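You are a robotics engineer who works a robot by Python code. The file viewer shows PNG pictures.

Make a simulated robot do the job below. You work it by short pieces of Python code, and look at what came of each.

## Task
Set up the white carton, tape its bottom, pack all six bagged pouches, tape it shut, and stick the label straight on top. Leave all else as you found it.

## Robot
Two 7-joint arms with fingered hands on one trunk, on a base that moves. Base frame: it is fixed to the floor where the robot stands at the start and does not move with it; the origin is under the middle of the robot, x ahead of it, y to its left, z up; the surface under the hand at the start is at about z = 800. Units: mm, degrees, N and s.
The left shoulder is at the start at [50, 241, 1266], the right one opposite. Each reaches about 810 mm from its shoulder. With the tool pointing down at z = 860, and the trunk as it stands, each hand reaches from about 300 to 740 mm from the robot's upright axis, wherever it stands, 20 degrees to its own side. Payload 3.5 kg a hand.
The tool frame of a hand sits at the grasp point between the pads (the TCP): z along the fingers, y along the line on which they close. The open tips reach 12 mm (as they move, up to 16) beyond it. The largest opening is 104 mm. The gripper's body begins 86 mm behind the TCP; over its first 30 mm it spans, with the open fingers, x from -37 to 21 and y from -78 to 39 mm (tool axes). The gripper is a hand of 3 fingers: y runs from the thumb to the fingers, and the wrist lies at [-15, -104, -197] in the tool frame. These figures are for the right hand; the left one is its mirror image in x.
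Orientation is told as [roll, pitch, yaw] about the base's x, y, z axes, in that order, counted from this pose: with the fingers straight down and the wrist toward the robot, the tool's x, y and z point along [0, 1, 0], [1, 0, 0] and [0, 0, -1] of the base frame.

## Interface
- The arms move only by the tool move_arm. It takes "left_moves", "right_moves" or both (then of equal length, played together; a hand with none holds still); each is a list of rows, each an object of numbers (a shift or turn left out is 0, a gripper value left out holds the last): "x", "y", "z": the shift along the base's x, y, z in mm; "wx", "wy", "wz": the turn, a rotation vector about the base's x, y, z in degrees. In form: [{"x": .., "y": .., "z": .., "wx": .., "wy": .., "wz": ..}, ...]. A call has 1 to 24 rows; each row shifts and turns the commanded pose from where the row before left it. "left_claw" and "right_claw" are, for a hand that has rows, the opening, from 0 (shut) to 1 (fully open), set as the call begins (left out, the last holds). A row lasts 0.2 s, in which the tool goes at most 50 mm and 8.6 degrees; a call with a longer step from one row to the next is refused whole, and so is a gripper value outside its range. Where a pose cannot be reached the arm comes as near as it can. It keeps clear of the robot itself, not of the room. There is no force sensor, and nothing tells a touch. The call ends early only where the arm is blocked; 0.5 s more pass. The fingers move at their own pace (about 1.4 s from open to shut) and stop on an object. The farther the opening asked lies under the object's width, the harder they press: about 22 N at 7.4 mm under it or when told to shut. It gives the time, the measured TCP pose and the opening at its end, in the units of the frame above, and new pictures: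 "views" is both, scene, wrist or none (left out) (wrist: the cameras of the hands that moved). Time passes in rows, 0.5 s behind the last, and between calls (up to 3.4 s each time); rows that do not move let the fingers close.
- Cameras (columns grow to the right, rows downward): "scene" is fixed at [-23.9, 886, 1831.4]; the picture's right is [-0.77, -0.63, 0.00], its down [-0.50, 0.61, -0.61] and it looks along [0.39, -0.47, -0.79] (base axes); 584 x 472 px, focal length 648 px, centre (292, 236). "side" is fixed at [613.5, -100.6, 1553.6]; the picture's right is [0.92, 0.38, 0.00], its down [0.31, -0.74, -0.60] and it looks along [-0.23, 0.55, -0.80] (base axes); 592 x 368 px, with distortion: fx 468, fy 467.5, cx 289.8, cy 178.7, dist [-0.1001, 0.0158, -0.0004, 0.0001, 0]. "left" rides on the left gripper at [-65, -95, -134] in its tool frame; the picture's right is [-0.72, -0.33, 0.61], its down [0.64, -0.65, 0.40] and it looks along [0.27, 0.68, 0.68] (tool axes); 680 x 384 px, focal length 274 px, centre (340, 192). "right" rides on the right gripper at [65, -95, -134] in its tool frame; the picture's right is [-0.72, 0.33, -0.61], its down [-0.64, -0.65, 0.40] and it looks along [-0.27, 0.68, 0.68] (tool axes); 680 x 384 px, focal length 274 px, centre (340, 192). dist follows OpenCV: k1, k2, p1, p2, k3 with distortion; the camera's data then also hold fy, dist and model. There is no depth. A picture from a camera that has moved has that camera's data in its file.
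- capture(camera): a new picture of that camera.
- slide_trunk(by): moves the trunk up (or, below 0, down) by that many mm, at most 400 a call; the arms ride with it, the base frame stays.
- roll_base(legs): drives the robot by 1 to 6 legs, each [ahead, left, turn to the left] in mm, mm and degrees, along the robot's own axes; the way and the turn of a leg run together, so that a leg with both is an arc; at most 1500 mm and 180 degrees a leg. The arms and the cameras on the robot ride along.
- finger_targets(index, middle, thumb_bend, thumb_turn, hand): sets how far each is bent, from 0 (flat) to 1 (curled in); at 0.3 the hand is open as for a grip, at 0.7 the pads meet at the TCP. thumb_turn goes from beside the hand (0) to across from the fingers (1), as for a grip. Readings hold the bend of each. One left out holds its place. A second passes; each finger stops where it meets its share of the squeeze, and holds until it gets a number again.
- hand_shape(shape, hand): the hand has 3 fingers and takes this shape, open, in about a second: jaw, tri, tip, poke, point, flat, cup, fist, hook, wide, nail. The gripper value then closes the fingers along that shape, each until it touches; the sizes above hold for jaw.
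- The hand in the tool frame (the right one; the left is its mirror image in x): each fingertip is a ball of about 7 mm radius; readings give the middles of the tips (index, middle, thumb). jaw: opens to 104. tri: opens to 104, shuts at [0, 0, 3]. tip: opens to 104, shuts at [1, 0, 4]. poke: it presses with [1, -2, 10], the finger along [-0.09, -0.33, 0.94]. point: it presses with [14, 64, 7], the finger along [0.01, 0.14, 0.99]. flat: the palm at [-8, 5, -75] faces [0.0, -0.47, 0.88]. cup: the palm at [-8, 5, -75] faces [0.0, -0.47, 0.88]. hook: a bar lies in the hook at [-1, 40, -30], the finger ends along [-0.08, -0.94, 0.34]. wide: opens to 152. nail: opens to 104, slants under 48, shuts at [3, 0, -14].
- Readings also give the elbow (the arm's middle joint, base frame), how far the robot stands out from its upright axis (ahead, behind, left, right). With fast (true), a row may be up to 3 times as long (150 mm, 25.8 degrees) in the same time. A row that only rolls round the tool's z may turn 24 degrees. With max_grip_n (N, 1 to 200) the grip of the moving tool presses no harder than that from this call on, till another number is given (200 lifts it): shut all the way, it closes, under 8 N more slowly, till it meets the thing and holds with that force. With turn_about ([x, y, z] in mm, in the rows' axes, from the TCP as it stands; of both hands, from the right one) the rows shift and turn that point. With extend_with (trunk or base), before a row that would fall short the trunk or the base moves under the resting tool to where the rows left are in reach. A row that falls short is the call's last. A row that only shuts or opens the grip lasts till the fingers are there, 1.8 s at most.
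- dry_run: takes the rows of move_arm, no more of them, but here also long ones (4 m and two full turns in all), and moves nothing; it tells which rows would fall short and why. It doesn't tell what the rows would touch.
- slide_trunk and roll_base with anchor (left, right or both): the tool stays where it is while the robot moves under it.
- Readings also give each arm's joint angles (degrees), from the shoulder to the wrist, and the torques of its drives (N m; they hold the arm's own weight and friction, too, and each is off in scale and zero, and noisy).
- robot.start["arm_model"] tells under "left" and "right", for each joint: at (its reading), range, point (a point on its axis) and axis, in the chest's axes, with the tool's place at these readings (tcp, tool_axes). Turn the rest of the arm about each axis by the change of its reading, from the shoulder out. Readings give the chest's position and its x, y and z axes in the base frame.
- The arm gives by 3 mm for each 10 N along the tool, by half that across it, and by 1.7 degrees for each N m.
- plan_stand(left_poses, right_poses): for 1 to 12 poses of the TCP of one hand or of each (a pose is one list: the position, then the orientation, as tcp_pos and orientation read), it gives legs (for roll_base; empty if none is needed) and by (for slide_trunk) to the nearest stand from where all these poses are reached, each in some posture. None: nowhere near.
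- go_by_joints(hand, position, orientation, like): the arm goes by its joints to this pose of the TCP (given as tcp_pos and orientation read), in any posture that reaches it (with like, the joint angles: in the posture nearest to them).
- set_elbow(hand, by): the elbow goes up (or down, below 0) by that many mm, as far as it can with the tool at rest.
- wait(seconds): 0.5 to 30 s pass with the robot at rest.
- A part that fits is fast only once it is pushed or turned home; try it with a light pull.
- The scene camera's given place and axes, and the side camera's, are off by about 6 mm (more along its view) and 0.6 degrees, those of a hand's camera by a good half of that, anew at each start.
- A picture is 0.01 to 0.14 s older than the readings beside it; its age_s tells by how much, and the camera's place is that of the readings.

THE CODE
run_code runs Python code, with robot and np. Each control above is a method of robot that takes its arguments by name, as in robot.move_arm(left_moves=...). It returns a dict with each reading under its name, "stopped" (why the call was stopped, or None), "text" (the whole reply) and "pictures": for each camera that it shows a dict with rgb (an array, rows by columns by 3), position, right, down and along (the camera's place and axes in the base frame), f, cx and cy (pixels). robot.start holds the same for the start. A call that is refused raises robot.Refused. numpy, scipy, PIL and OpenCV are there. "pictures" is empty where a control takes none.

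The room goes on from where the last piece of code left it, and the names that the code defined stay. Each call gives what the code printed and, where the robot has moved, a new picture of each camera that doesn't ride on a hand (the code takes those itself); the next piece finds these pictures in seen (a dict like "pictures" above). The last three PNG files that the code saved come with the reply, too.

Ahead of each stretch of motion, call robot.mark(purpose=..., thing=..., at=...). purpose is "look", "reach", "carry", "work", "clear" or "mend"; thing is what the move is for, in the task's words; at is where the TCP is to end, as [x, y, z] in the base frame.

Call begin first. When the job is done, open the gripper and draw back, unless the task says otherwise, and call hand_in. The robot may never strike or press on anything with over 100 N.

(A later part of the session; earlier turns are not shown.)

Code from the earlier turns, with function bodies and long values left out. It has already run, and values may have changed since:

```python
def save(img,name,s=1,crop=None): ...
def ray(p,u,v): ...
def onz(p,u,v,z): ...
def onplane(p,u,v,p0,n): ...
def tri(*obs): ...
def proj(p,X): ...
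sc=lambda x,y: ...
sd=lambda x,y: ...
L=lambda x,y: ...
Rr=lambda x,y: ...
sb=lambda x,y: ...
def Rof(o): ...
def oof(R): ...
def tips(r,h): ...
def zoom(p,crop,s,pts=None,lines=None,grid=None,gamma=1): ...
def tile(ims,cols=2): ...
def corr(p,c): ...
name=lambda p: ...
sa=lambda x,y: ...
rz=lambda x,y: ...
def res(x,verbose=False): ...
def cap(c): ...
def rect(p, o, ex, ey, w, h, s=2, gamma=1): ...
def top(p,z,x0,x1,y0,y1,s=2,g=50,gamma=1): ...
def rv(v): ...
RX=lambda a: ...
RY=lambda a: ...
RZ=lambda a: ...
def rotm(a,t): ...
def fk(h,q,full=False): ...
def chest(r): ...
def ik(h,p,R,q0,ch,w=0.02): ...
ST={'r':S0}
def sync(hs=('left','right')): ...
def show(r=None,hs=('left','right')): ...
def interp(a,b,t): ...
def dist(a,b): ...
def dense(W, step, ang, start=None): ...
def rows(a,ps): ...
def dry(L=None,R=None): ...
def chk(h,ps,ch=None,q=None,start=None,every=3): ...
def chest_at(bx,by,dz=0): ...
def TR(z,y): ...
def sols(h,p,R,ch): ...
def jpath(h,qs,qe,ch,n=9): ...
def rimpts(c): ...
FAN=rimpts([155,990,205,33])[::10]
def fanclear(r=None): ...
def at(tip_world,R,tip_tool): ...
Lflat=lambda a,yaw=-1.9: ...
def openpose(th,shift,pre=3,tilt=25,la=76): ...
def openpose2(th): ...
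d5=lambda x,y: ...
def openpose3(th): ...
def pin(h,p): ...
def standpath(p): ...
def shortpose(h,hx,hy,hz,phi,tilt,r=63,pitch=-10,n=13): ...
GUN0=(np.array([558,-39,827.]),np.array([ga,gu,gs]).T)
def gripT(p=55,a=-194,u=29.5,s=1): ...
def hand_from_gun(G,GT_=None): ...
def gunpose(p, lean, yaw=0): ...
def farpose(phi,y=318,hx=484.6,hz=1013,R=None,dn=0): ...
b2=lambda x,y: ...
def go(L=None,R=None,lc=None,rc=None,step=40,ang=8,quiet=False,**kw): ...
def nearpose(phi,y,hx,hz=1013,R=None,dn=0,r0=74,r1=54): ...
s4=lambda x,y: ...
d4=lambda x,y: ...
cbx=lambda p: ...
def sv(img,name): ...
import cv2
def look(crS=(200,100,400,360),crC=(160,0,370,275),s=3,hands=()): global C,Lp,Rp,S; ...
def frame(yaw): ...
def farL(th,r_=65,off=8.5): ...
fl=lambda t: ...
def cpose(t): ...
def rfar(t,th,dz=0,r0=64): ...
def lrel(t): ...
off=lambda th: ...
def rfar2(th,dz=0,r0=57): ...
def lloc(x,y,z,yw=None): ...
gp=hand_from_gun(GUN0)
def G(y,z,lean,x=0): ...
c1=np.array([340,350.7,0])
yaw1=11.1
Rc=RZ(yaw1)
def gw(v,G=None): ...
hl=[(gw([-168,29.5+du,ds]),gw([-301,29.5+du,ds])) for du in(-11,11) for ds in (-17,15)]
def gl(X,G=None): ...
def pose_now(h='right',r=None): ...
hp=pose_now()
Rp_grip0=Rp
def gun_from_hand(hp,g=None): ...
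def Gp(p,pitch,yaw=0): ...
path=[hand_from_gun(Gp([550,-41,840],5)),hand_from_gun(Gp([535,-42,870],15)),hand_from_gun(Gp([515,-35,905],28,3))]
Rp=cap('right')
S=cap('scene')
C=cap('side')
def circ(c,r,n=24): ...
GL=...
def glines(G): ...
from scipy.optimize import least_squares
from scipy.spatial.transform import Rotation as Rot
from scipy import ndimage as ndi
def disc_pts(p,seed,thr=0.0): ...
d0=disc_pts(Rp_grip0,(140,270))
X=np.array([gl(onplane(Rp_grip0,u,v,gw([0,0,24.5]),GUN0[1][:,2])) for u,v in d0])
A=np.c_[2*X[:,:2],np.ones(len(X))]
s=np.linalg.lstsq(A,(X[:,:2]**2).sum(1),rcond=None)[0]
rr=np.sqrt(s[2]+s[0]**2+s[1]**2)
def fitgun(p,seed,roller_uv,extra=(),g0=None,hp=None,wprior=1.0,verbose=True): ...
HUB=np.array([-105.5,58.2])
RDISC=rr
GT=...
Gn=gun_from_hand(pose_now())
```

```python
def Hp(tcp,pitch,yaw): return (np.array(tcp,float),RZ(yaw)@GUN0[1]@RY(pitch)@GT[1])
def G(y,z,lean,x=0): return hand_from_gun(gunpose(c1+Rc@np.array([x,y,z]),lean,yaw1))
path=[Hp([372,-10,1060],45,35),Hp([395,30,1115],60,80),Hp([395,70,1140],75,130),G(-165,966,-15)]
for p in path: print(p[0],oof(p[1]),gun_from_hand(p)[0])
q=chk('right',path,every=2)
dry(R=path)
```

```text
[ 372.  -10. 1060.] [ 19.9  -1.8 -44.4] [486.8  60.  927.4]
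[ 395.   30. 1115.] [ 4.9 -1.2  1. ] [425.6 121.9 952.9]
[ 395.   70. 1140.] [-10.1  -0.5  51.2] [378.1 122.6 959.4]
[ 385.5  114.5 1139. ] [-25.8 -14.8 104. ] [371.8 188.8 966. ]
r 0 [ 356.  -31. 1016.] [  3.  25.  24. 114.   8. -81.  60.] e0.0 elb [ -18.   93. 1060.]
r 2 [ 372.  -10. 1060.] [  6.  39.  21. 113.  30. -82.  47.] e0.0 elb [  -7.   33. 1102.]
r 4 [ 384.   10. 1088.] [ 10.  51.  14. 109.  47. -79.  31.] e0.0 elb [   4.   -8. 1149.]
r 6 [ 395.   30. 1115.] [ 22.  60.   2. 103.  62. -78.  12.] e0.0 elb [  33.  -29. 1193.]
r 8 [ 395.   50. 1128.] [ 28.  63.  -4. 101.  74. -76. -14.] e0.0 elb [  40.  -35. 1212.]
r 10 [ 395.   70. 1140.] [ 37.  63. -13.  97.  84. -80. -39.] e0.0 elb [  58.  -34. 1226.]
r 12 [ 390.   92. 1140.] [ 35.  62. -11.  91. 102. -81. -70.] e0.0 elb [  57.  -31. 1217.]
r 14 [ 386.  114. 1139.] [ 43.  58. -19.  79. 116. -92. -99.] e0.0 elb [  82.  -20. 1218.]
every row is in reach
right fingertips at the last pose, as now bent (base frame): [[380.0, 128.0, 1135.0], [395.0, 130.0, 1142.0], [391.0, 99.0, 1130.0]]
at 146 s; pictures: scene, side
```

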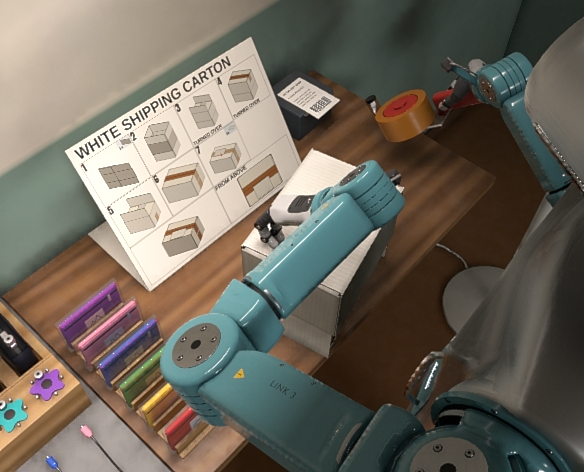

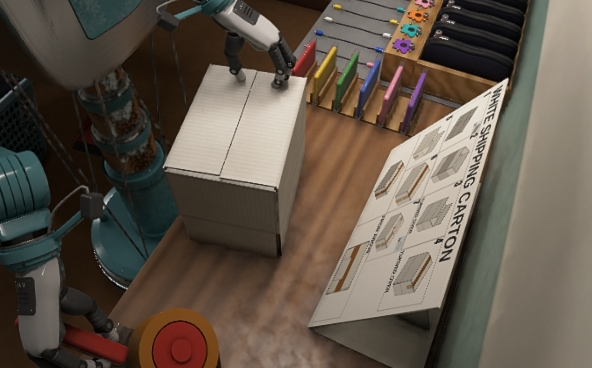

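```python
path[-1]=G(-162,956,-15)
robot.mark(purpose='carry',thing='tape gun',at=[float(x) for x in path[-1][0]])
go(R=path,step=40,ang=8.3); print(fanclear())
Rp=cap('right');S=cap('scene');C=cap('side')
Gn=gun_from_hand(pose_now())
save(zoom(Rp,(0,0,680,384),2,grid=50,gamma=0.8,lines=glines(Gn)),'b.png')
save(zoom(C,(130,130,330,330),5,grid=10,gamma=0.7),'a.png')
```

```text
t 151.8 stopped: None base [-84.1, 471.2, 0.2] chest [-64.6, 472.5, 1328.6]
  right [ 384.6  117.6 1125.6] [-25.9, -15.0, 104.2] gap 13.2 bend [0.65, 0.65, 0.63, 1.0] err [-0.3  0.2 -3.4] [ 0.2 -0.   0.2] 
    q [37.6, 46.5, -0.6, 78.8, 101.8, -102.4, -96.6] tq [12.89, 6.85, 4.65, 3.33, 1.14, 0.62, 0.01] elb [99.5, 10.8, 1174.8]
213
at 152 s; pictures: scene, side, b.png, a.png
```

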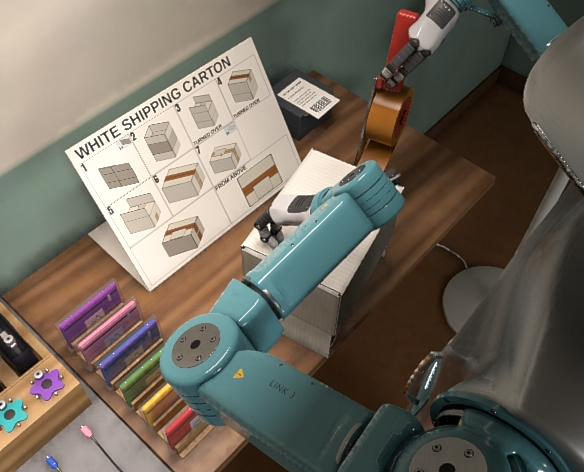

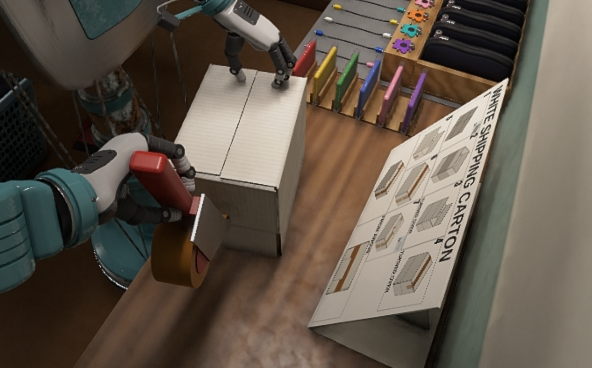

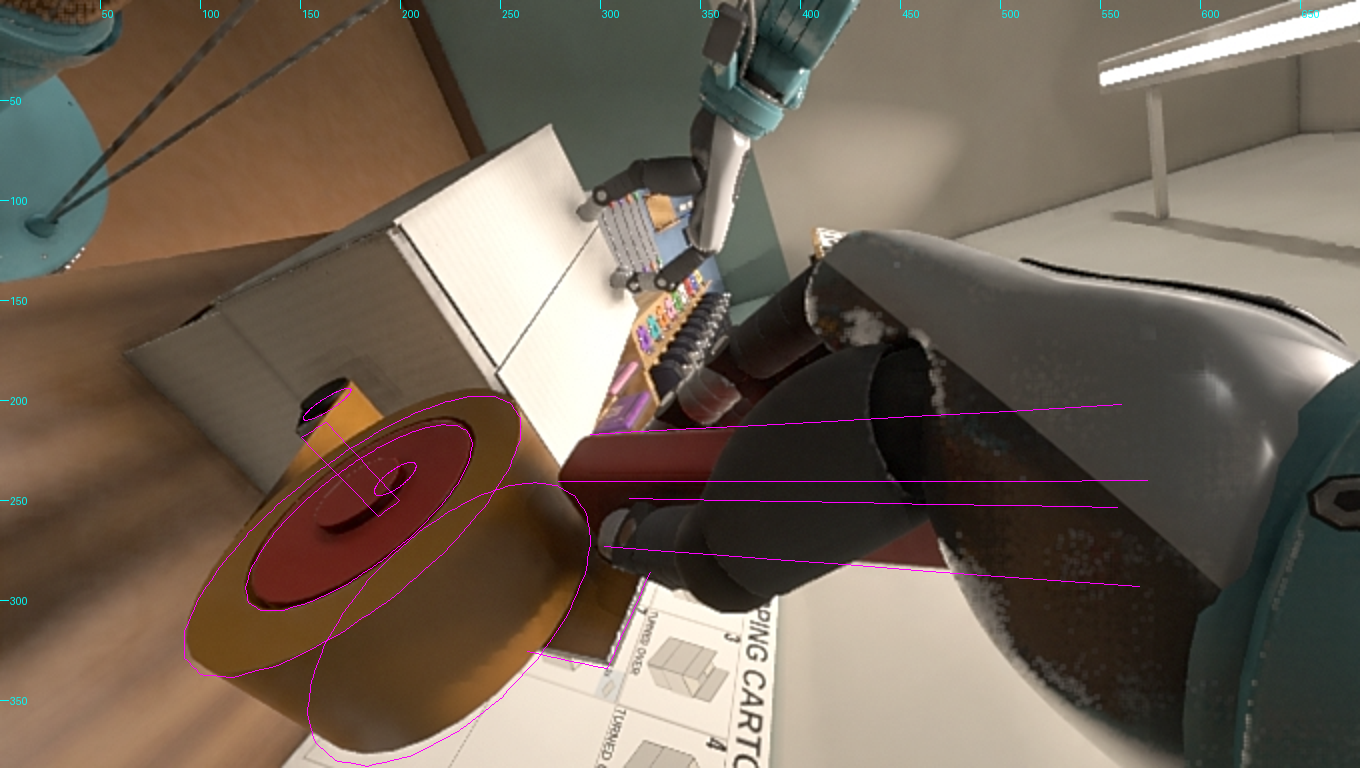

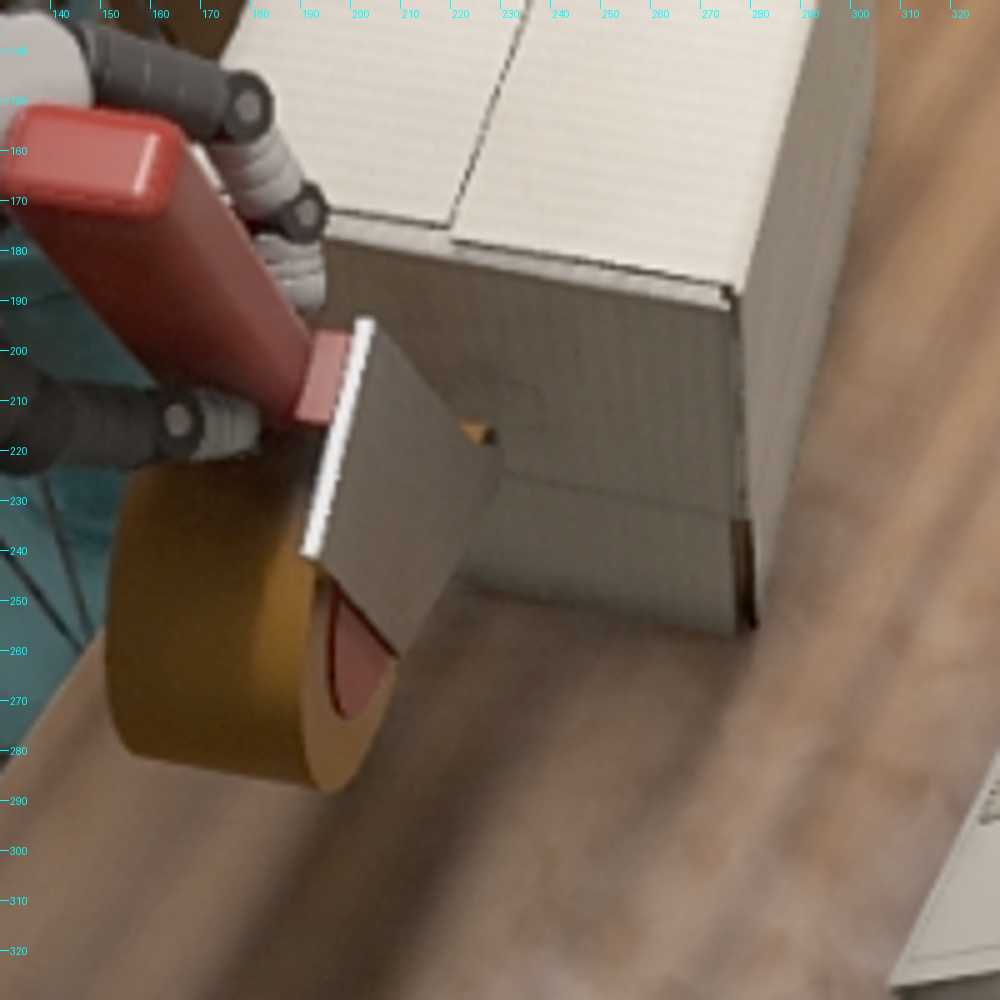

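```python
GT=fitgun(Rp,(150,285),(162.5,198),extra=[(Rp,[-180.6,71,-26],(304.5,332)),(C,[-180.6,71,-26],(192,241))])
Gn=gun_from_hand(pose_now())
def cl(X): return Rc.T@(np.array(X)-c1)
print('roller',cl(Gn[0]),'axes',(Rc.T@Gn[1]).round(3).tolist())
for uv in [(203,193.5),(192,241),(230,225),(210,261.5)]: print('plate',gl(onplane(C,*uv,gw([0,0,-26],Gn),Gn[1][:,2]),Gn))
X,e=tri((Rp,196,115),(C,163.5,171));print('nr short',cl(X),e)
X,e=tri((Rp,249,184.5),(C,220,175.5));print('seam',cl(X),e)
X,e=tri((Rp,62,177),(C,189,238.5));print('nr foot',cl(X),e)
for n,p,uv,z in [('fr short',C,(275.5,191.5),1010),('mid short',C,(220,181),1010),('mid short',Rp,(245,191),1010),('nr low',Rp,(110,151),885),('fr low',C,(276.5,233),885),('seam l',C,(257,70.5),1014),('fl',C,(306,77),1014),('nl',C,(209,65),1014),('nl',Rp,(276,62),1014)]: print(n,cl(onz(p,*uv,z)))
save(zoom(Rp,(50,50,330,260),4,grid=10,gamma=0.8,lines=glines(Gn)),'b.png')
save(zoom(C,(130,40,330,330),3.5,grid=10,gamma=0.7,lines=glines(Gn)),'a.png')
```

```text
grip [-186.9   29.5    0.6] rot vs p55 (a,u,s) [-1.6 -9.   0.7] rms 0.42 last [ 0.6 -0.3 -0.5 -0.7 -0.5 -0.3  2.2  0.4 -0.1 -0.1  0.   0.   0. ]
roller [  -4.1 -158.9  953.4] axes [[-0.015, 0.024, -1.0], [0.268, -0.963, -0.027], [-0.963, -0.268, 0.008]]
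plate [-180.5   15.7  -26. ]
plate [-179.1   70.9  -26. ]
plate [ -0.4   2.4 -26. ]
plate [-75.5  73.2 -26. ]
nr short [ -83.1 -124.8 1013.8] [0.2 0.2]
seam [   1.3 -116.9 1013.9] [0. 0.]
nr foot [ -79.5 -125.5  813.9] [0.2 0.2]
fr short [  85.6 -126.3 1010. ]
mid short [   2.8 -123.8 1010. ]
mid short [   4.1 -123.7 1010. ]
nr low [ -83.3 -113.9  885. ]
fr low [  83.5 -122.5  885. ]
seam l [   0.   117.4 1014. ]
fl [  87.1  117.1 1014. ]
nl [ -87.4  115.9 1014. ]
nl [ -86.4  122.6 1014. ]
at 152 s; pictures: b.png, a.png
```

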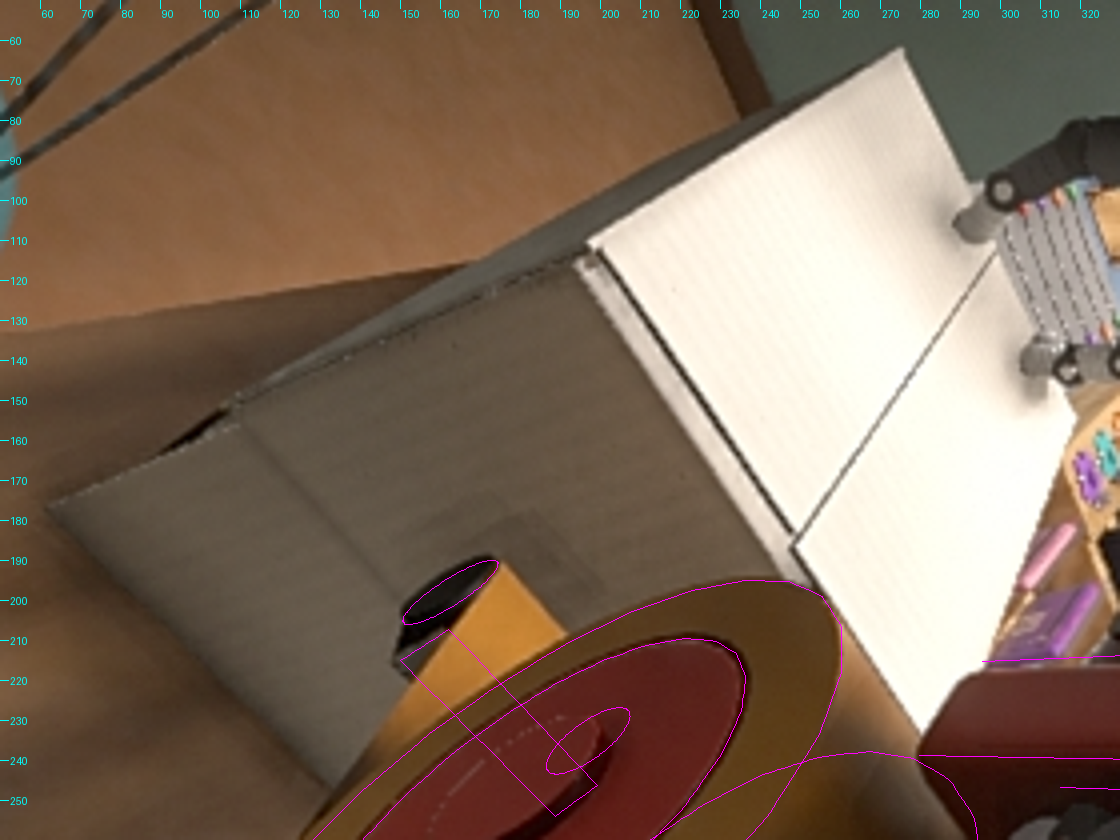

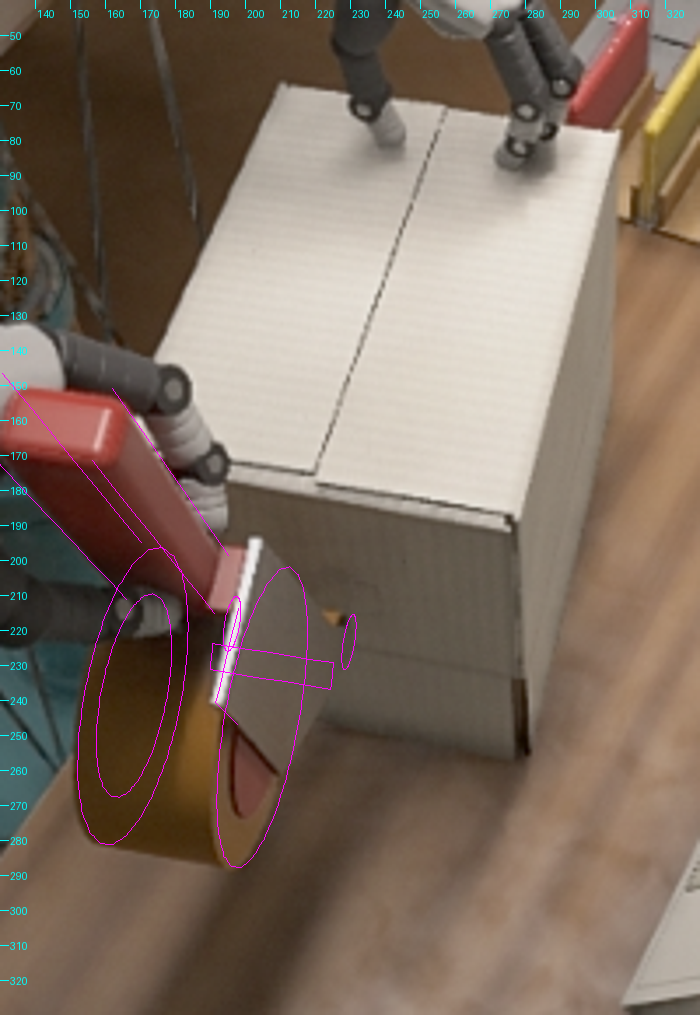

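```python
def G(y,z,lean,x=1,dz=0): return hand_from_gun(gunpose(c1+Rc@np.array([x,y,z+dz]),lean,yaw1))
path=[G(-142,956,-15),G(-134,956,-15),G(-131,956,-15),G(-131,966,-15),G(-131,978,-15),G(-131,990,-15)]
robot.mark(purpose='work',thing='tape on the bottom seam',at=[float(x) for x in G(40,1026,0)[0]])
go(R=path,step=20)
def gunlook(roller_uv=None,crC=(130,40,330,330),sC=3.5,crR=(50,50,330,300),sR=3.5,fit=True,lines=True):
    global Rp,S,C,Gn,GT
    Rp=cap('right');S=cap('scene');C=cap('side')
    if fit:
        try:
            uv=proj(Rp,gw([-105.5,58.2+22,24.5],gun_from_hand(pose_now())))
            GT2=fitgun(Rp,uv,roller_uv)
        except Exception as e: print('fit failed',e); GT2=GT
    else: GT2=GT
    Gn=gun_from_hand(pose_now(),GT2); A=Rc.T@Gn[1]
    print('roller',cl(Gn[0]),'lean %.1f'%np.degrees(np.arctan2(-A[1,0],-A[2,0])),'s axis',A[:,2].round(3).tolist())
    save(zoom(Rp,crR,sR,grid=10,gamma=0.8,lines=glines(Gn)[:1] if lines else None),'b.png')
    save(zoom(C,crC,sC,grid=10,gamma=0.7),'a.png')
    return GT2
g2=gunlook()
```

```text
t 153.3 stopped: None base [-84.1, 471.2, 0.2] chest [-65.1, 472.3, 1328.7]
  right [ 379.3  146.7 1159.6] [-26.1, -14.5, 102.7] gap 13.2 bend [0.66, 0.64, 0.63, 1.0] err [-1.1 -0.1 -3.3] [-0.   0.3  0. ] 
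    q [37.8, 46.4, 0.0, 88.3, 102.5, -99.9, -86.6] tq [12.63, 6.44, 4.44, 3.36, 1.08, 0.76, -0.01] elb [97.0, 13.2, 1174.0]
grip [-188.7   26.8    0.6] rot vs p55 (a,u,s) [ 6.1 -6.4 -2.2] rms 0.19 last [-0.   0.3 -0.5 -0.   0.2  0.1 -0.1]
roller [ -12.7 -140.8  981.5] lean -12.5 s axis [-0.99, -0.143, 0.016]
at 153 s; pictures: scene, side, b.png, a.png
```

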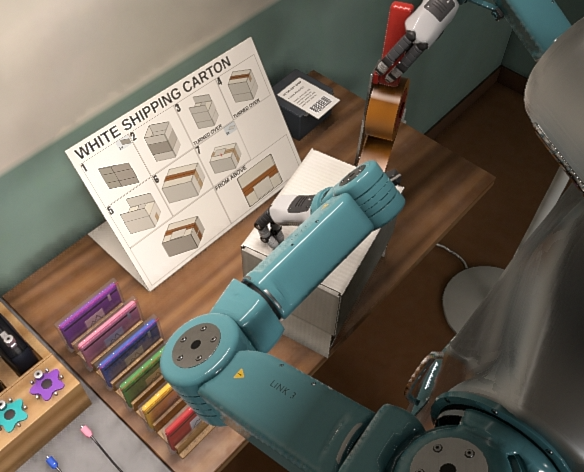

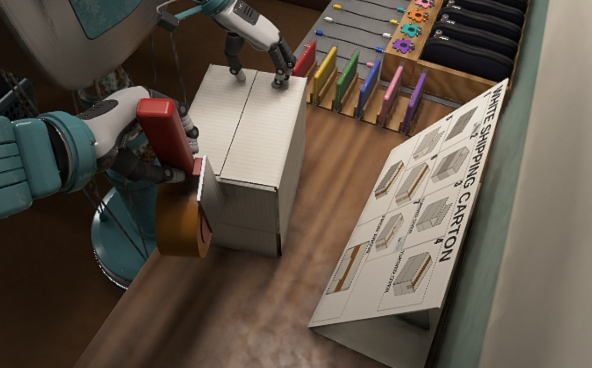

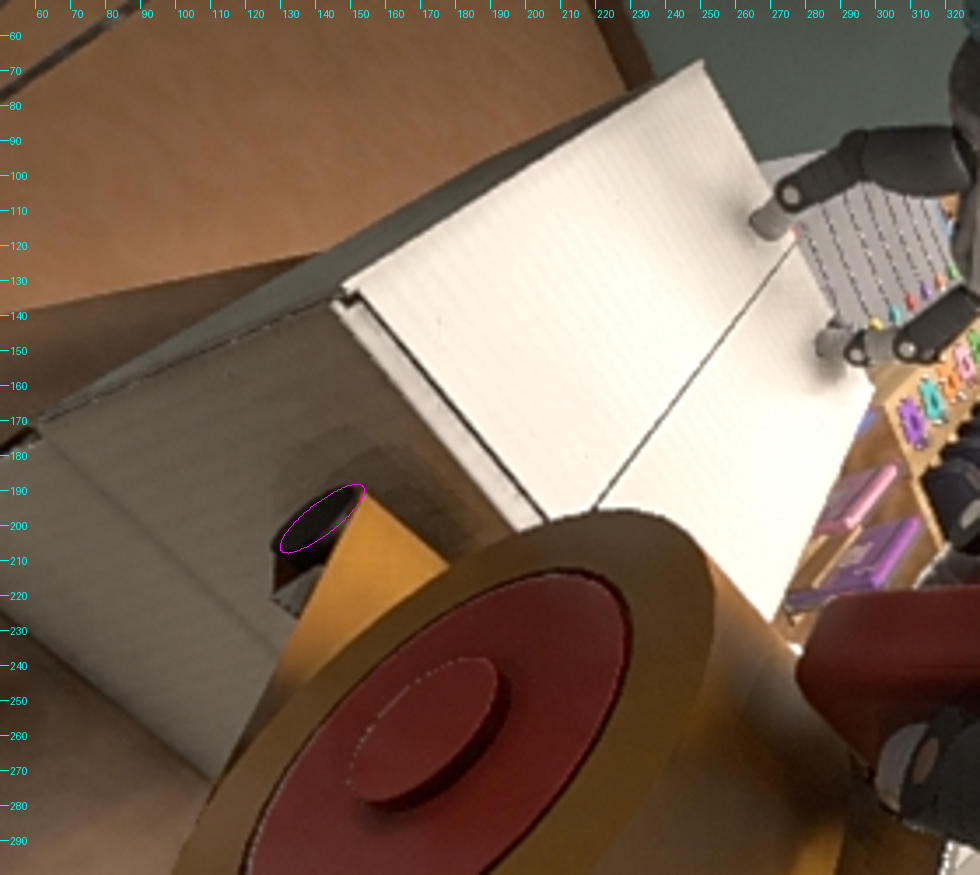

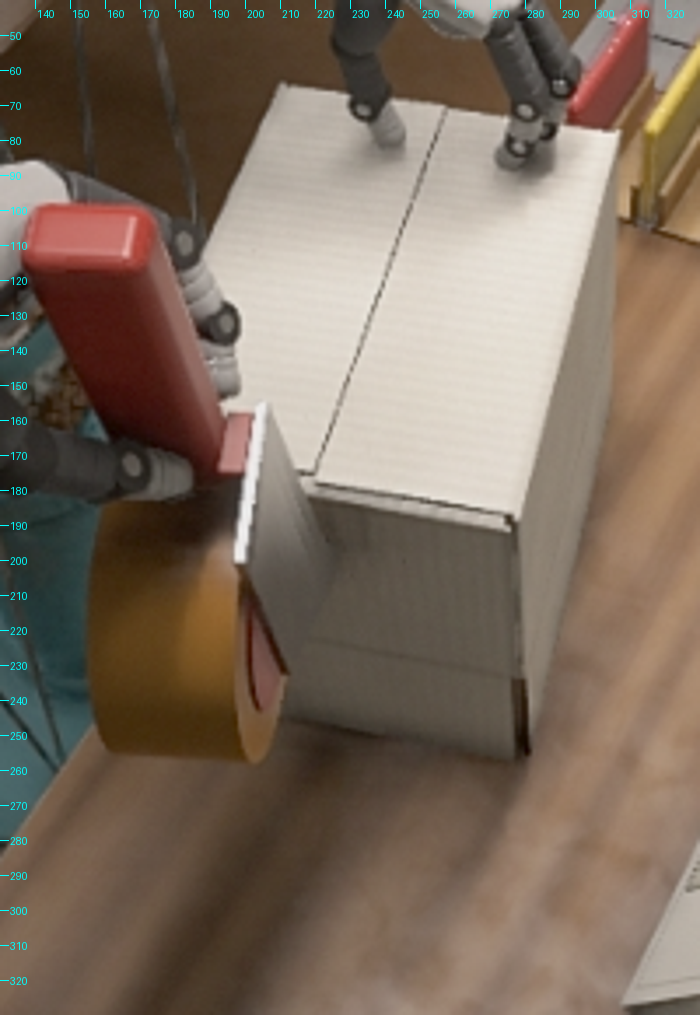

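```python
def cw(x,y,z): return c1+Rc@np.array([x,y,z],float)
rectl=[[cw(-24,-124,953),cw(24,-124,953),cw(24,-124,985),cw(-24,-124,985),cw(-24,-124,953)]]
save(tile([zoom(Rp,(90,170,180,270),6,grid=10,gamma=0.55,lines=rectl),zoom(Rp,(90,170,180,270),6,grid=10,gamma=0.55)]),'a.png')
save(tile([zoom(C,(180,160,260,250),6,grid=10,gamma=0.55,lines=rectl),zoom(C,(180,160,260,250),6,grid=10,gamma=0.55)]),'b.png')
Lp=cap('left'); save(zoom(Lp,(380,0,680,200),4,grid=20,gamma=0.7),'c.png')
print(ST['r']['text'])
```

```text
clock: 153.3
left_tcp_pos: [334.2, 435.3, 1024.7]
left_orientation: [-0.2, -0.4, 11.1]
left_finger_gap: 47.0
left_shape: wide
left_bend: [0.52, 0.51, 0.53, 1.0]
left_fingertips: [[-6.6, 29.8, 3.8], [11.7, 32.1, 2.8], [1.0, -29.3, 2.7]]
left_joint angles: [65.0, 4.5, -83.9, 103.0, 25.7, -106.8, 97.1]
left_joint torques: [7.35, -0.87, 2.96, 1.43, 0.81, 0.13, -0.17]
left_elbow: [222.9, 709.7, 1188.1]
right_tcp_pos: [379.3, 146.7, 1159.6]
right_orientation: [-26.1, -14.5, 102.7]
right_finger_gap: 13.2
right_shape: jaw
right_bend: [0.66, 0.64, 0.63, 1.0]
right_fingertips: [[7.1, 12.0, 3.7], [-11.0, 14.9, 4.0], [-1.6, -17.8, 2.8]]
right_joint angles: [37.8, 46.4, 0.0, 88.3, 102.5, -99.9, -86.6]
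right_joint torques: [12.63, 6.44, 4.44, 3.36, 1.08, 0.76, -0.01]
right_elbow: [97.0, 13.2, 1174.0]
right joints allow a turn about the tool's z of: [160.0, -110.0]
trunk travel left (down, up): [-423.0, 331.0]
robot x, y, heading: [-84.1, 471.2, 0.2]
stands out: [482.0, 240.0, 303.0, 544.0]
chest position: [-65.1, 472.3, 1328.7]
chest axes: [[0.9987, 0.0015, -0.05], [-0.0015, 1.0, 0.0], [0.05, 0.0001, 0.9987]]
at 153 s; pictures: a.png, b.png, c.png
```

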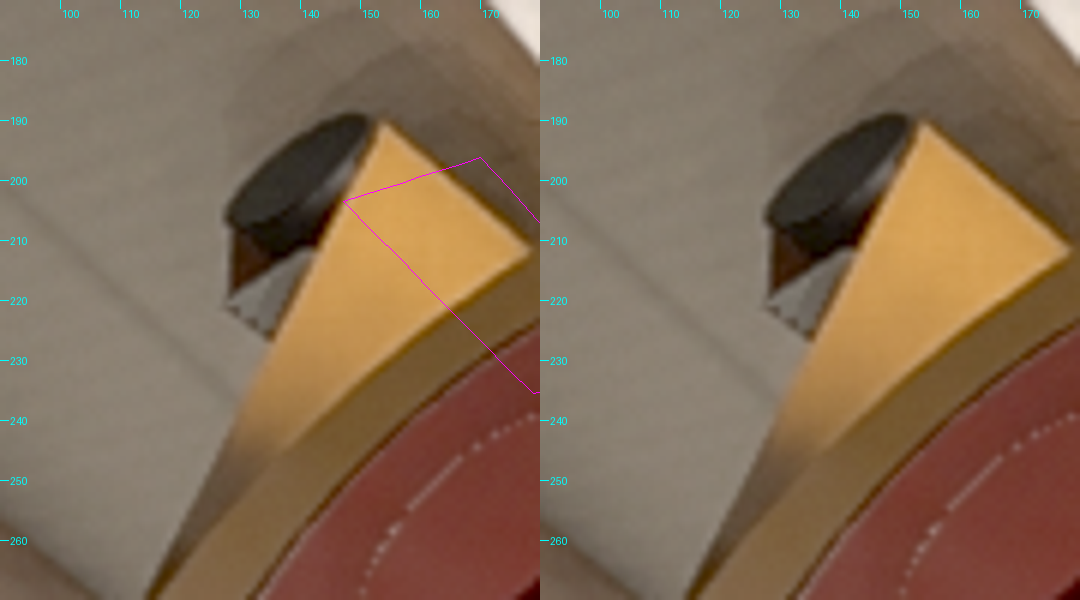

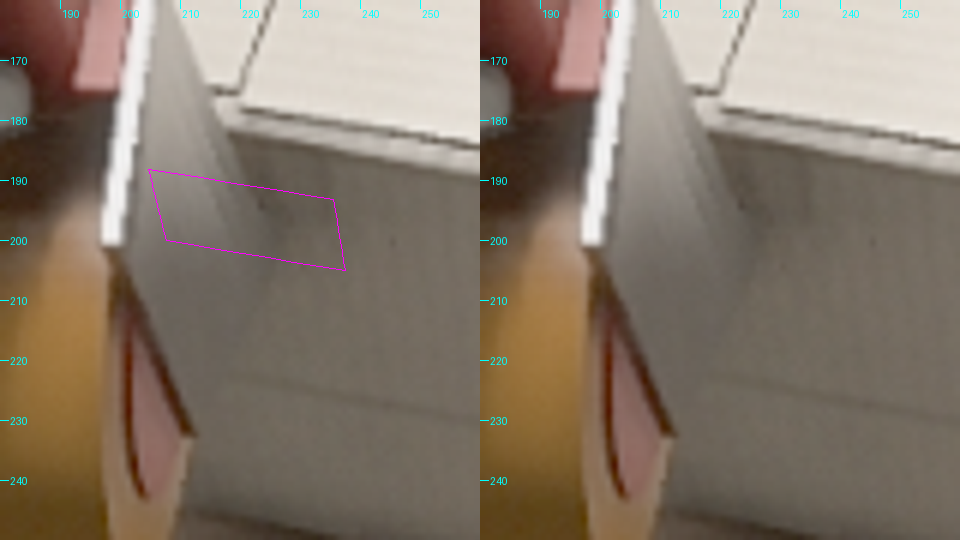

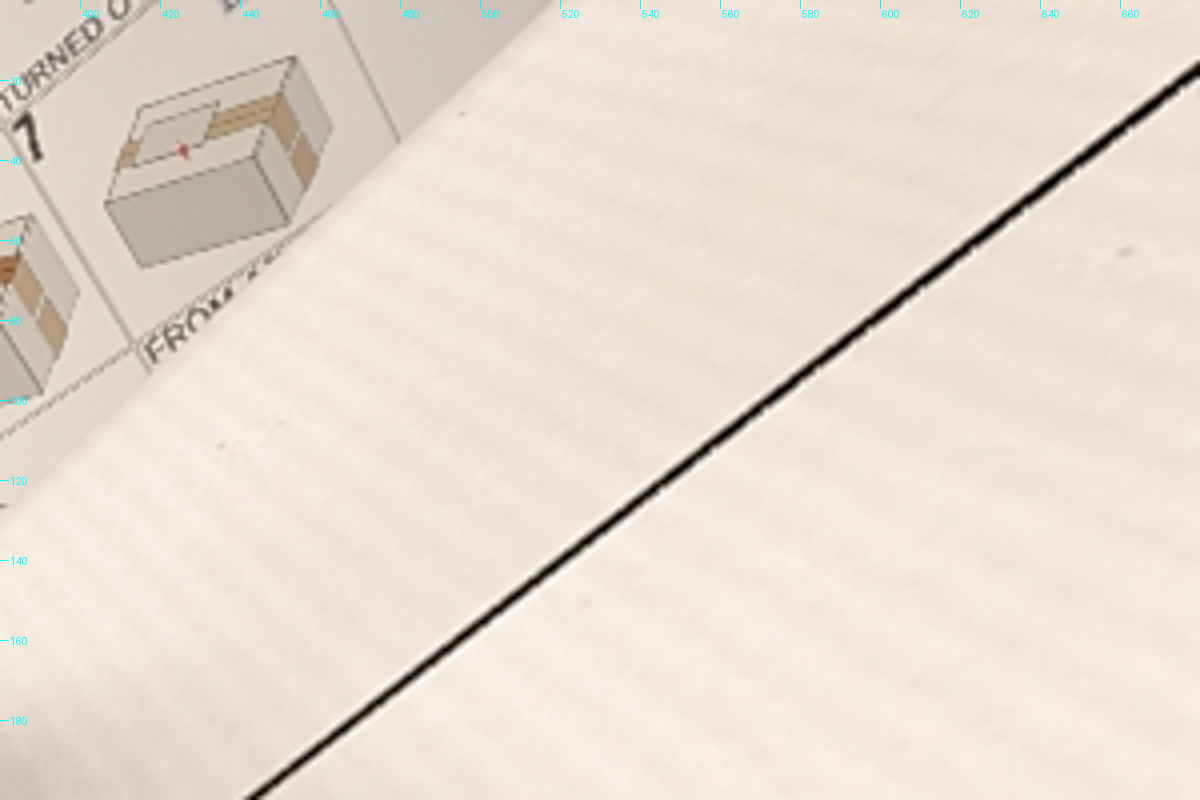

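```python
c,A=chest(ST['r'])
def fanq(q,ch):
    x,Rt,ps,ax=fk('right',q,True);Pw=ch[0]+ps@ch[1].T
    seg=[Pw[1]+(Pw[3]-Pw[1])*t for t in np.linspace(0,1,10)]+[Pw[3]+(Pw[5]-Pw[3])*t for t in np.linspace(0,1,10)]
    return round(min(np.linalg.norm(FAN-p,axis=1).min() for p in seg)),Pw[3],Pw[5]
for d,hd in (([0,0,0],0),([0,-100,0],0),([0,-100,-100],0),([30,-200,0],0),([30,-200,-100],0),([30,-200,-100],20),([30,-250,-50],20)):
    ch=(c+d,RZ(hd)@A); q=np.array(ST['r']['right_joint angles'])
    print('shift',d,hd)
    for L in (-30,-45,-60,-70,-80):
        p,R=G(-136,956,L); q,e=ik('right',p,R,q,ch); f=fanq(q,ch)
        print('  ',L,p.round(),q.round(),'e%.1f'%e,'fan',f[0],'elb',f[1].round(),'wr',f[2].round())
```

```text
shift [0, 0, 0] 0
   -30 [ 389.  101. 1103.] [  39.   49.   -8.   61.  117. -100. -107.] e0.0 fan 182 elb [  96.    7. 1182.] wr [ 356.  -93. 1211.]
   -45 [ 396.   67. 1067.] [  61.   44.  -46.   13.  141. -113. -131.] e8.3 fan 167 elb [ 161.   36. 1224.] wr [ 357. -142. 1130.]
   -60 [ 401.   44. 1024.] [  51.   43.  -30.   11.  140. -111. -130.] e49.5 fan 116 elb [ 141.   35. 1192.] wr [ 313. -147. 1067.]
   -70 [402.  35. 992.] [  44.   42.  -18.   11.  139. -109. -127.] e75.2 fan 92 elb [ 127.   39. 1170.] wr [ 286. -140. 1024.]
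   -80 [403.  32. 959.] [  37.   39.   -7.   11.  138. -107. -123.] e99.0 fan 77 elb [ 114.   46. 1148.] wr [ 261. -125.  982.]
shift [0, -100, 0] 0
   -30 [ 389.  101. 1103.] [ 31.  41.  -4.  83. 110. -90. -94.] e0.0 fan 131 elb [  87.  -64. 1138.] wr [ 356.  -93. 1211.]
   -45 [ 396.   67. 1067.] [  34.   39.   -6.   57.  122.  -97. -109.] e0.0 fan 106 elb [ 103.  -56. 1141.] wr [ 367. -147. 1124.]
   -60 [ 401.   44. 1024.] [  51.   33.  -13.   12.  123. -113. -129.] e11.9 fan 114 elb [ 164.  -27. 1176.] wr [ 358. -172. 1036.]
   -70 [402.  35. 992.] [  45.   32.   -7.   11.  126. -111. -128.] e38.6 fan 90 elb [ 149.  -24. 1154.] wr [ 327. -168.  994.]
   -80 [403.  32. 959.] [  39.   30.   -1.   11.  129. -109. -126.] e64.0 fan 74 elb [ 133.  -17. 1133.] wr [ 298. -155.  953.]
shift [0, -100, -100] 0
   -30 [ 389.  101. 1103.] [ 41.  45.  -5.  87. 114. -91. -80.] e0.0 fan 100 elb [ 111.  -80. 1077.] wr [ 356.  -93. 1211.]
   -45 [ 396.   67. 1067.] [ 37.  43.  -3.  70. 125. -95. -92.] e0.0 fan 76 elb [ 104.  -74. 1063.] wr [ 367. -147. 1124.]
   -60 [ 401.   44. 1024.] [  41.   39.   -6.   45.  133. -104. -104.] e0.0 fan 72 elb [ 124.  -55. 1059.] wr [ 373. -178. 1026.]
   -70 [402.  35. 992.] [  53.   38.  -40.   17.  161. -113. -119.] e5.5 fan 87 elb [ 159.  -40. 1084.] wr [ 367. -182.  961.]
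   -80 [403.  32. 959.] [  47.   35.  -32.   14.  162. -113. -118.] e25.7 fan 82 elb [ 150.  -28. 1059.] wr [ 340. -169.  909.]
shift [30, -200, 0] 0
   -30 [ 389.  101. 1103.] [ 24.  34.  -5. 102. 101. -80. -81.] e0.0 fan 72 elb [ 102. -132. 1101.] wr [ 356.  -93. 1211.]
   -45 [ 396.   67. 1067.] [ 20.  31.  -0.  85. 114. -85. -96.] e0.0 fan 52 elb [  91. -121. 1088.] wr [ 367. -147. 1124.]
   -60 [ 401.   44. 1024.] [  24.   27.   -1.   58.  124.  -96. -111.] e0.0 fan 44 elb [ 110. -104. 1087.] wr [ 373. -178. 1026.]
   -70 [402.  35. 992.] [  36.   24.   -6.   25.  128. -109. -125.] e0.1 fan 68 elb [ 162.  -87. 1112.] wr [ 374. -184.  957.]
   -80 [403.  32. 959.] [  38.   21.   -3.   11.  128. -112. -130.] e25.6 fan 71 elb [ 171.  -75. 1114.] wr [ 344. -174.  917.]
shift [30, -200, -100] 0
   -30 [ 389.  101. 1103.] [ 36.  37.  -6. 107. 105. -82. -66.] e0.0 fan 34 elb [ 141. -148. 1041.] wr [ 356.  -93. 1211.]
   -45 [ 396.   67. 1067.] [ 26.  34.   2.  95. 116. -84. -80.] e0.0 fan 27 elb [ 111. -138. 1011.] wr [ 367. -147. 1124.]
   -60 [ 401.   44. 1024.] [ 23.  29.   5.  79. 125. -90. -92.] e0.0 fan 24 elb [ 102. -117.  991.] wr [ 373. -178. 1026.]
   -70 [402.  35. 992.] [ 24.  26.   6.  65. 130. -96. -99.] e0.0 fan 33 elb [ 108. -101.  985.] wr [ 374. -184.  957.]
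   -80 [403.  32. 959.] [  28.   22.    4.   46.  135. -104. -107.] e0.0 fan 51 elb [129. -85. 988.] wr [ 373. -178.  888.]
shift [30, -200, -100] 20
   -30 [ 389.  101. 1103.] [  5.  40.  37. 124. 108. -88. -59.] e0.0 fan 36 elb [ 167. -130. 1009.] wr [ 356.  -93. 1211.]
   -45 [ 396.   67. 1067.] [ -3.  33.  42. 111. 118. -88. -74.] e0.0 fan 38 elb [ 126. -119.  985.] wr [ 367. -147. 1124.]
   -60 [ 401.   44. 1024.] [ -5.  28.  41.  95. 128. -92. -87.] e0.0 fan 34 elb [ 110. -101.  970.] wr [ 373. -178. 1026.]
   -70 [402.  35. 992.] [ -4.  26.  38.  83. 134. -96. -94.] e0.0 fan 42 elb [111. -89. 964.] wr [ 374. -184.  957.]
   -80 [403.  32. 959.] [  -0.   24.   35.   68.  139. -102. -101.] e0.0 fan 59 elb [123. -75. 959.] wr [ 373. -178.  888.]
shift [30, -250, -50] 20
   -30 [ 389.  101. 1103.] [  2.  33.  27. 127.  98. -83. -63.] e0.0 fan 25 elb [ 149. -154. 1033.] wr [ 356.  -93. 1211.]
   -45 [ 396.   67. 1067.] [ -4.  27.  33. 113. 111. -84. -80.] e0.0 fan 26 elb [ 110. -140. 1014.] wr [ 367. -147. 1124.]
   -60 [ 401.   44. 1024.] [ -5.  22.  34.  94. 122. -89. -94.] e0.0 fan 20 elb [ 100. -122. 1004.] wr [ 373. -178. 1026.]
   -70 [402.  35. 992.] [  -3.   21.   31.   80.  129.  -94. -103.] e0.0 fan 24 elb [ 107. -113. 1001.] wr [ 374. -184.  957.]
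   -80 [403.  32. 959.] [   2.   21.   28.   62.  135. -102. -111.] e0.0 fan 40 elb [ 128. -101. 1000.] wr [ 373. -178.  888.]
at 153 s; pictures: none, as the robot has not moved
```

```python
GT0=GT
def Gg(y,z,lean,g,x=1): return hand_from_gun(gunpose(cw(x,y,z),lean,yaw1),g)
path=[Gg(-141,985,-18,GT0),Gg(-143,970,-27,GT0),Gg(-141,959,-35,GT0),Gg(-136,959,-35,interp(GT0,g2,0.5)),Gg(-133,959,-35,g2)]
robot.mark(purpose='mend',thing='tape on the bottom seam',at=[float(x) for x in path[-1][0]])
dry(R=path)
```

```text
every row is in reach
right fingertips at the last pose, as now bent (base frame): [[385.0, 106.0, 1098.0], [402.0, 105.0, 1106.0], [395.0, 80.0, 1084.0]]
at 153 s; pictures: scene, side
```

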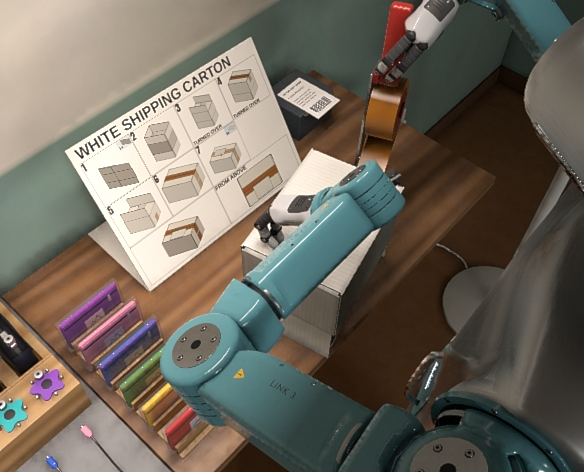

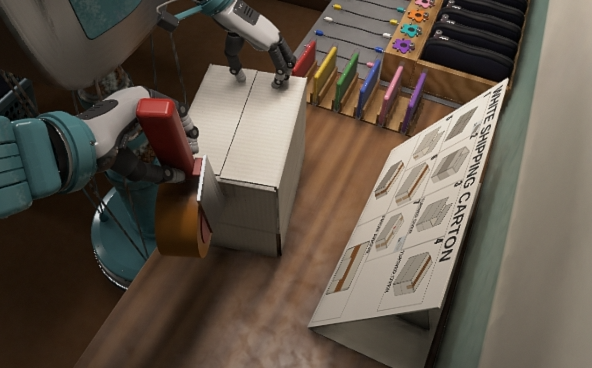

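```python
go(R=path[:3],step=25); print(fanclear()); print(ST['r']['right_fingertips'])
g3=gunlook()
```

```text
t 154.7 stopped: None base [-84.1, 471.2, 0.2] chest [-64.9, 472.3, 1328.2]
  right [ 394.6   83.8 1092. ] [-27.3, -34.7, 103.5] gap 12.4 bend [0.65, 0.64, 0.63, 1.0] err [ 1.8  0.3 -3.2] [ 0.3 -0.1  0.3] 
    q [44.5, 43.9, -2.8, 46.0, 110.4, -109.2, -112.5] tq [13.05, 7.67, 3.12, 4.59, 1.54, 0.1, 0.2] elb [124.2, 25.2, 1183.0]
176
[[7.0, 12.9, 3.8], [-10.6, 15.7, 4.9], [-0.9, -17.2, 3.0]]
grip [-188.9   27.8   -0.8] rot vs p55 (a,u,s) [ 1.5 -6.1 -1.7] rms 0.21 last [-0.   0.6 -0.6 -0.4  0.1  0.1 -0.1]
roller [  -9.9 -146.5  949.1] lean -33.0 s axis [-0.997, -0.081, 0.008]
at 155 s; pictures: scene, side, b.png, a.png
```

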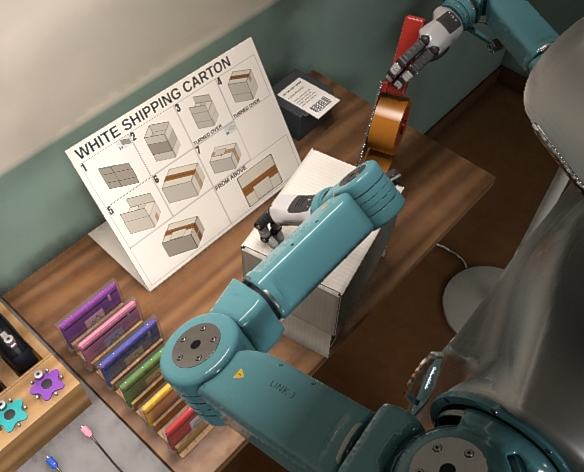

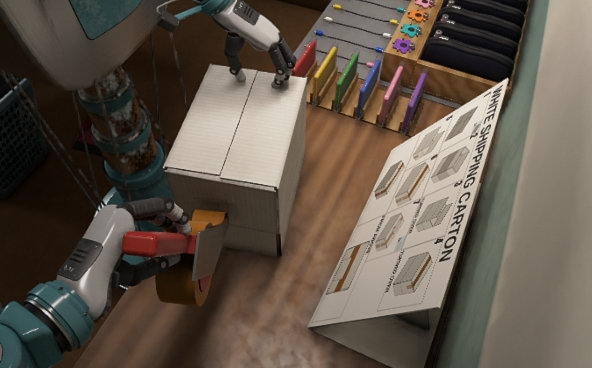

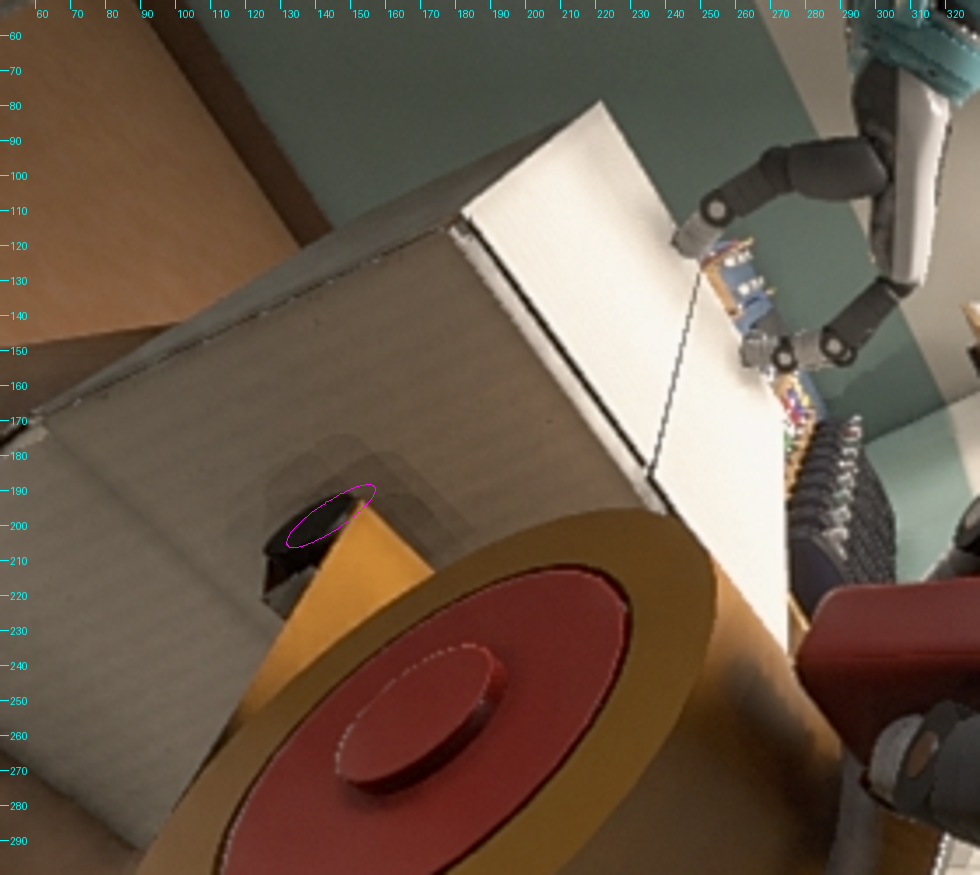

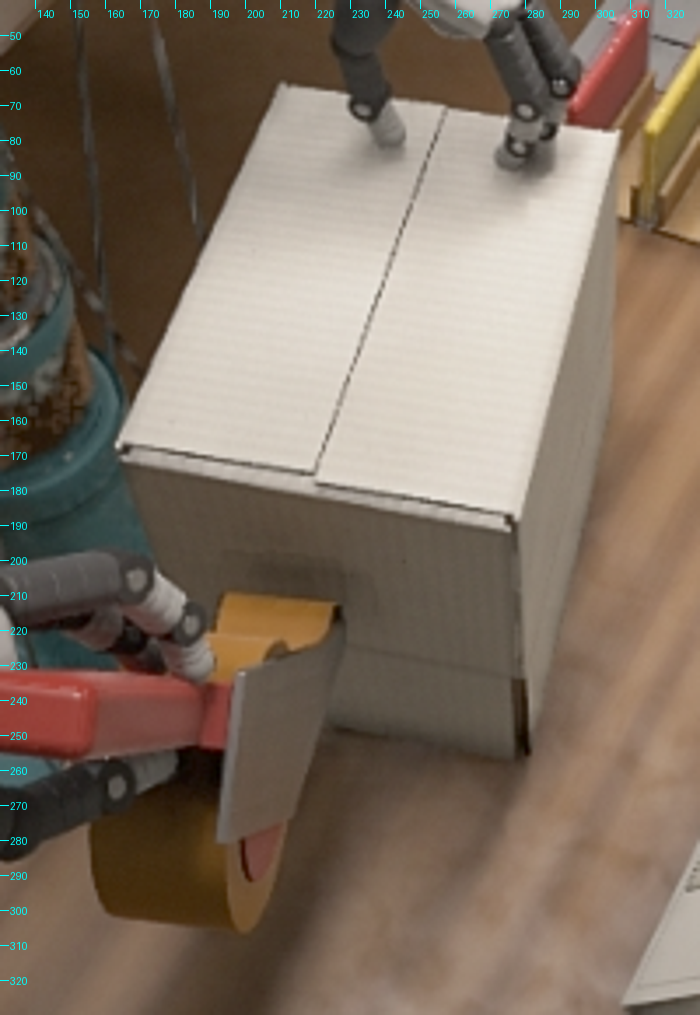

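```python
def apex(p,guess):
    a=np.asarray(p['rgb']).astype(float)
    u0,v0=int(guess[0]),int(guess[1])
    w=a[v0-22:v0+22,u0-30:u0+30]; sat=(w[...,0]-w[...,2])/(w[...,0]+5)
    m=(sat>0.58)&(w[...,0]>70)
    lab,n=ndi.label(m)
    if n==0: return None
    k=np.argmax(ndi.sum(m,lab,range(1,n+1)))+1; vs,us=np.nonzero(lab==k)
    top=vs<=vs.min()+1
    return np.array([us[top].mean()+u0-30+0.5,vs.min()+v0-22])
def autofit(extra=(),g0=None,roller=None,verbose=True):
    g0=g0 or GT
    uv=proj(Rp,gw([-105.5,58.2+22,24.5],gun_from_hand(pose_now(),g0)))
    g=fitgun(Rp,uv,None,g0=g0,verbose=False)
    if roller is None:
        ap=apex(Rp,proj(Rp,gw([0,0,27],gun_from_hand(pose_now(),g)))+[13,-8]); roller=ap+[-13.5,8.7]
    return fitgun(Rp,uv,roller,extra=extra,g0=g0,verbose=verbose),roller
def gstate(g):
    Gn=gun_from_hand(pose_now(),g); A=Rc.T@Gn[1]
    print('roller',cl(Gn[0]),'lean %.1f'%np.degrees(np.arctan2(-A[1,0],-A[2,0])),'s axis',A[:,2].round(3).tolist()); return Gn
g3,ro=autofit();print(ro);gstate(g3)
g3,ro=autofit(extra=[(C,[-180.5,15.7,-27],(199.5,230.5)),(C,[-180,71,-27],(194,280)),(C,[-8,-9,24.5],(193.5,209.5)),(C,[-8,-9,-23.5],(226.5,212))]);Gn=gstate(g3)
save(zoom(Rp,(50,130,350,384),3.5,grid=10,gamma=0.8,lines=glines(Gn)),'b.png')
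save(zoom(C,(130,160,290,330),5,grid=10,gamma=0.7,lines=glines(Gn)),'a.png')
```

```text
grip [-187.8   30.1   -2.5] rot vs p55 (a,u,s) [ 1.  -6.7 -4. ] rms 0.36 last [-0.1 -0.6  2.1  0.6 -0.3 -1.   0.1  0.1 -0.1]
[140.3 201.7]
roller [  -9.3 -150.9  946.1] lean -30.7 s axis [-0.998, -0.07, 0.003]
grip [-188.7   30.3   -1.9] rot vs p55 (a,u,s) [ 1.6 -6.4 -3.7] rms 0.66 last [ 0.  -2.9 -0.3  1.3  0.2 -0.3  3.8  0.8  0.7  1.7  2.4  0.5 -0.5 -0.8  0.1  0.1 -0.1]
roller [  -9.9 -149.5  946.1] lean -31.0 s axis [-0.997, -0.081, 0.002]
at 155 s; pictures: b.png, a.png
```

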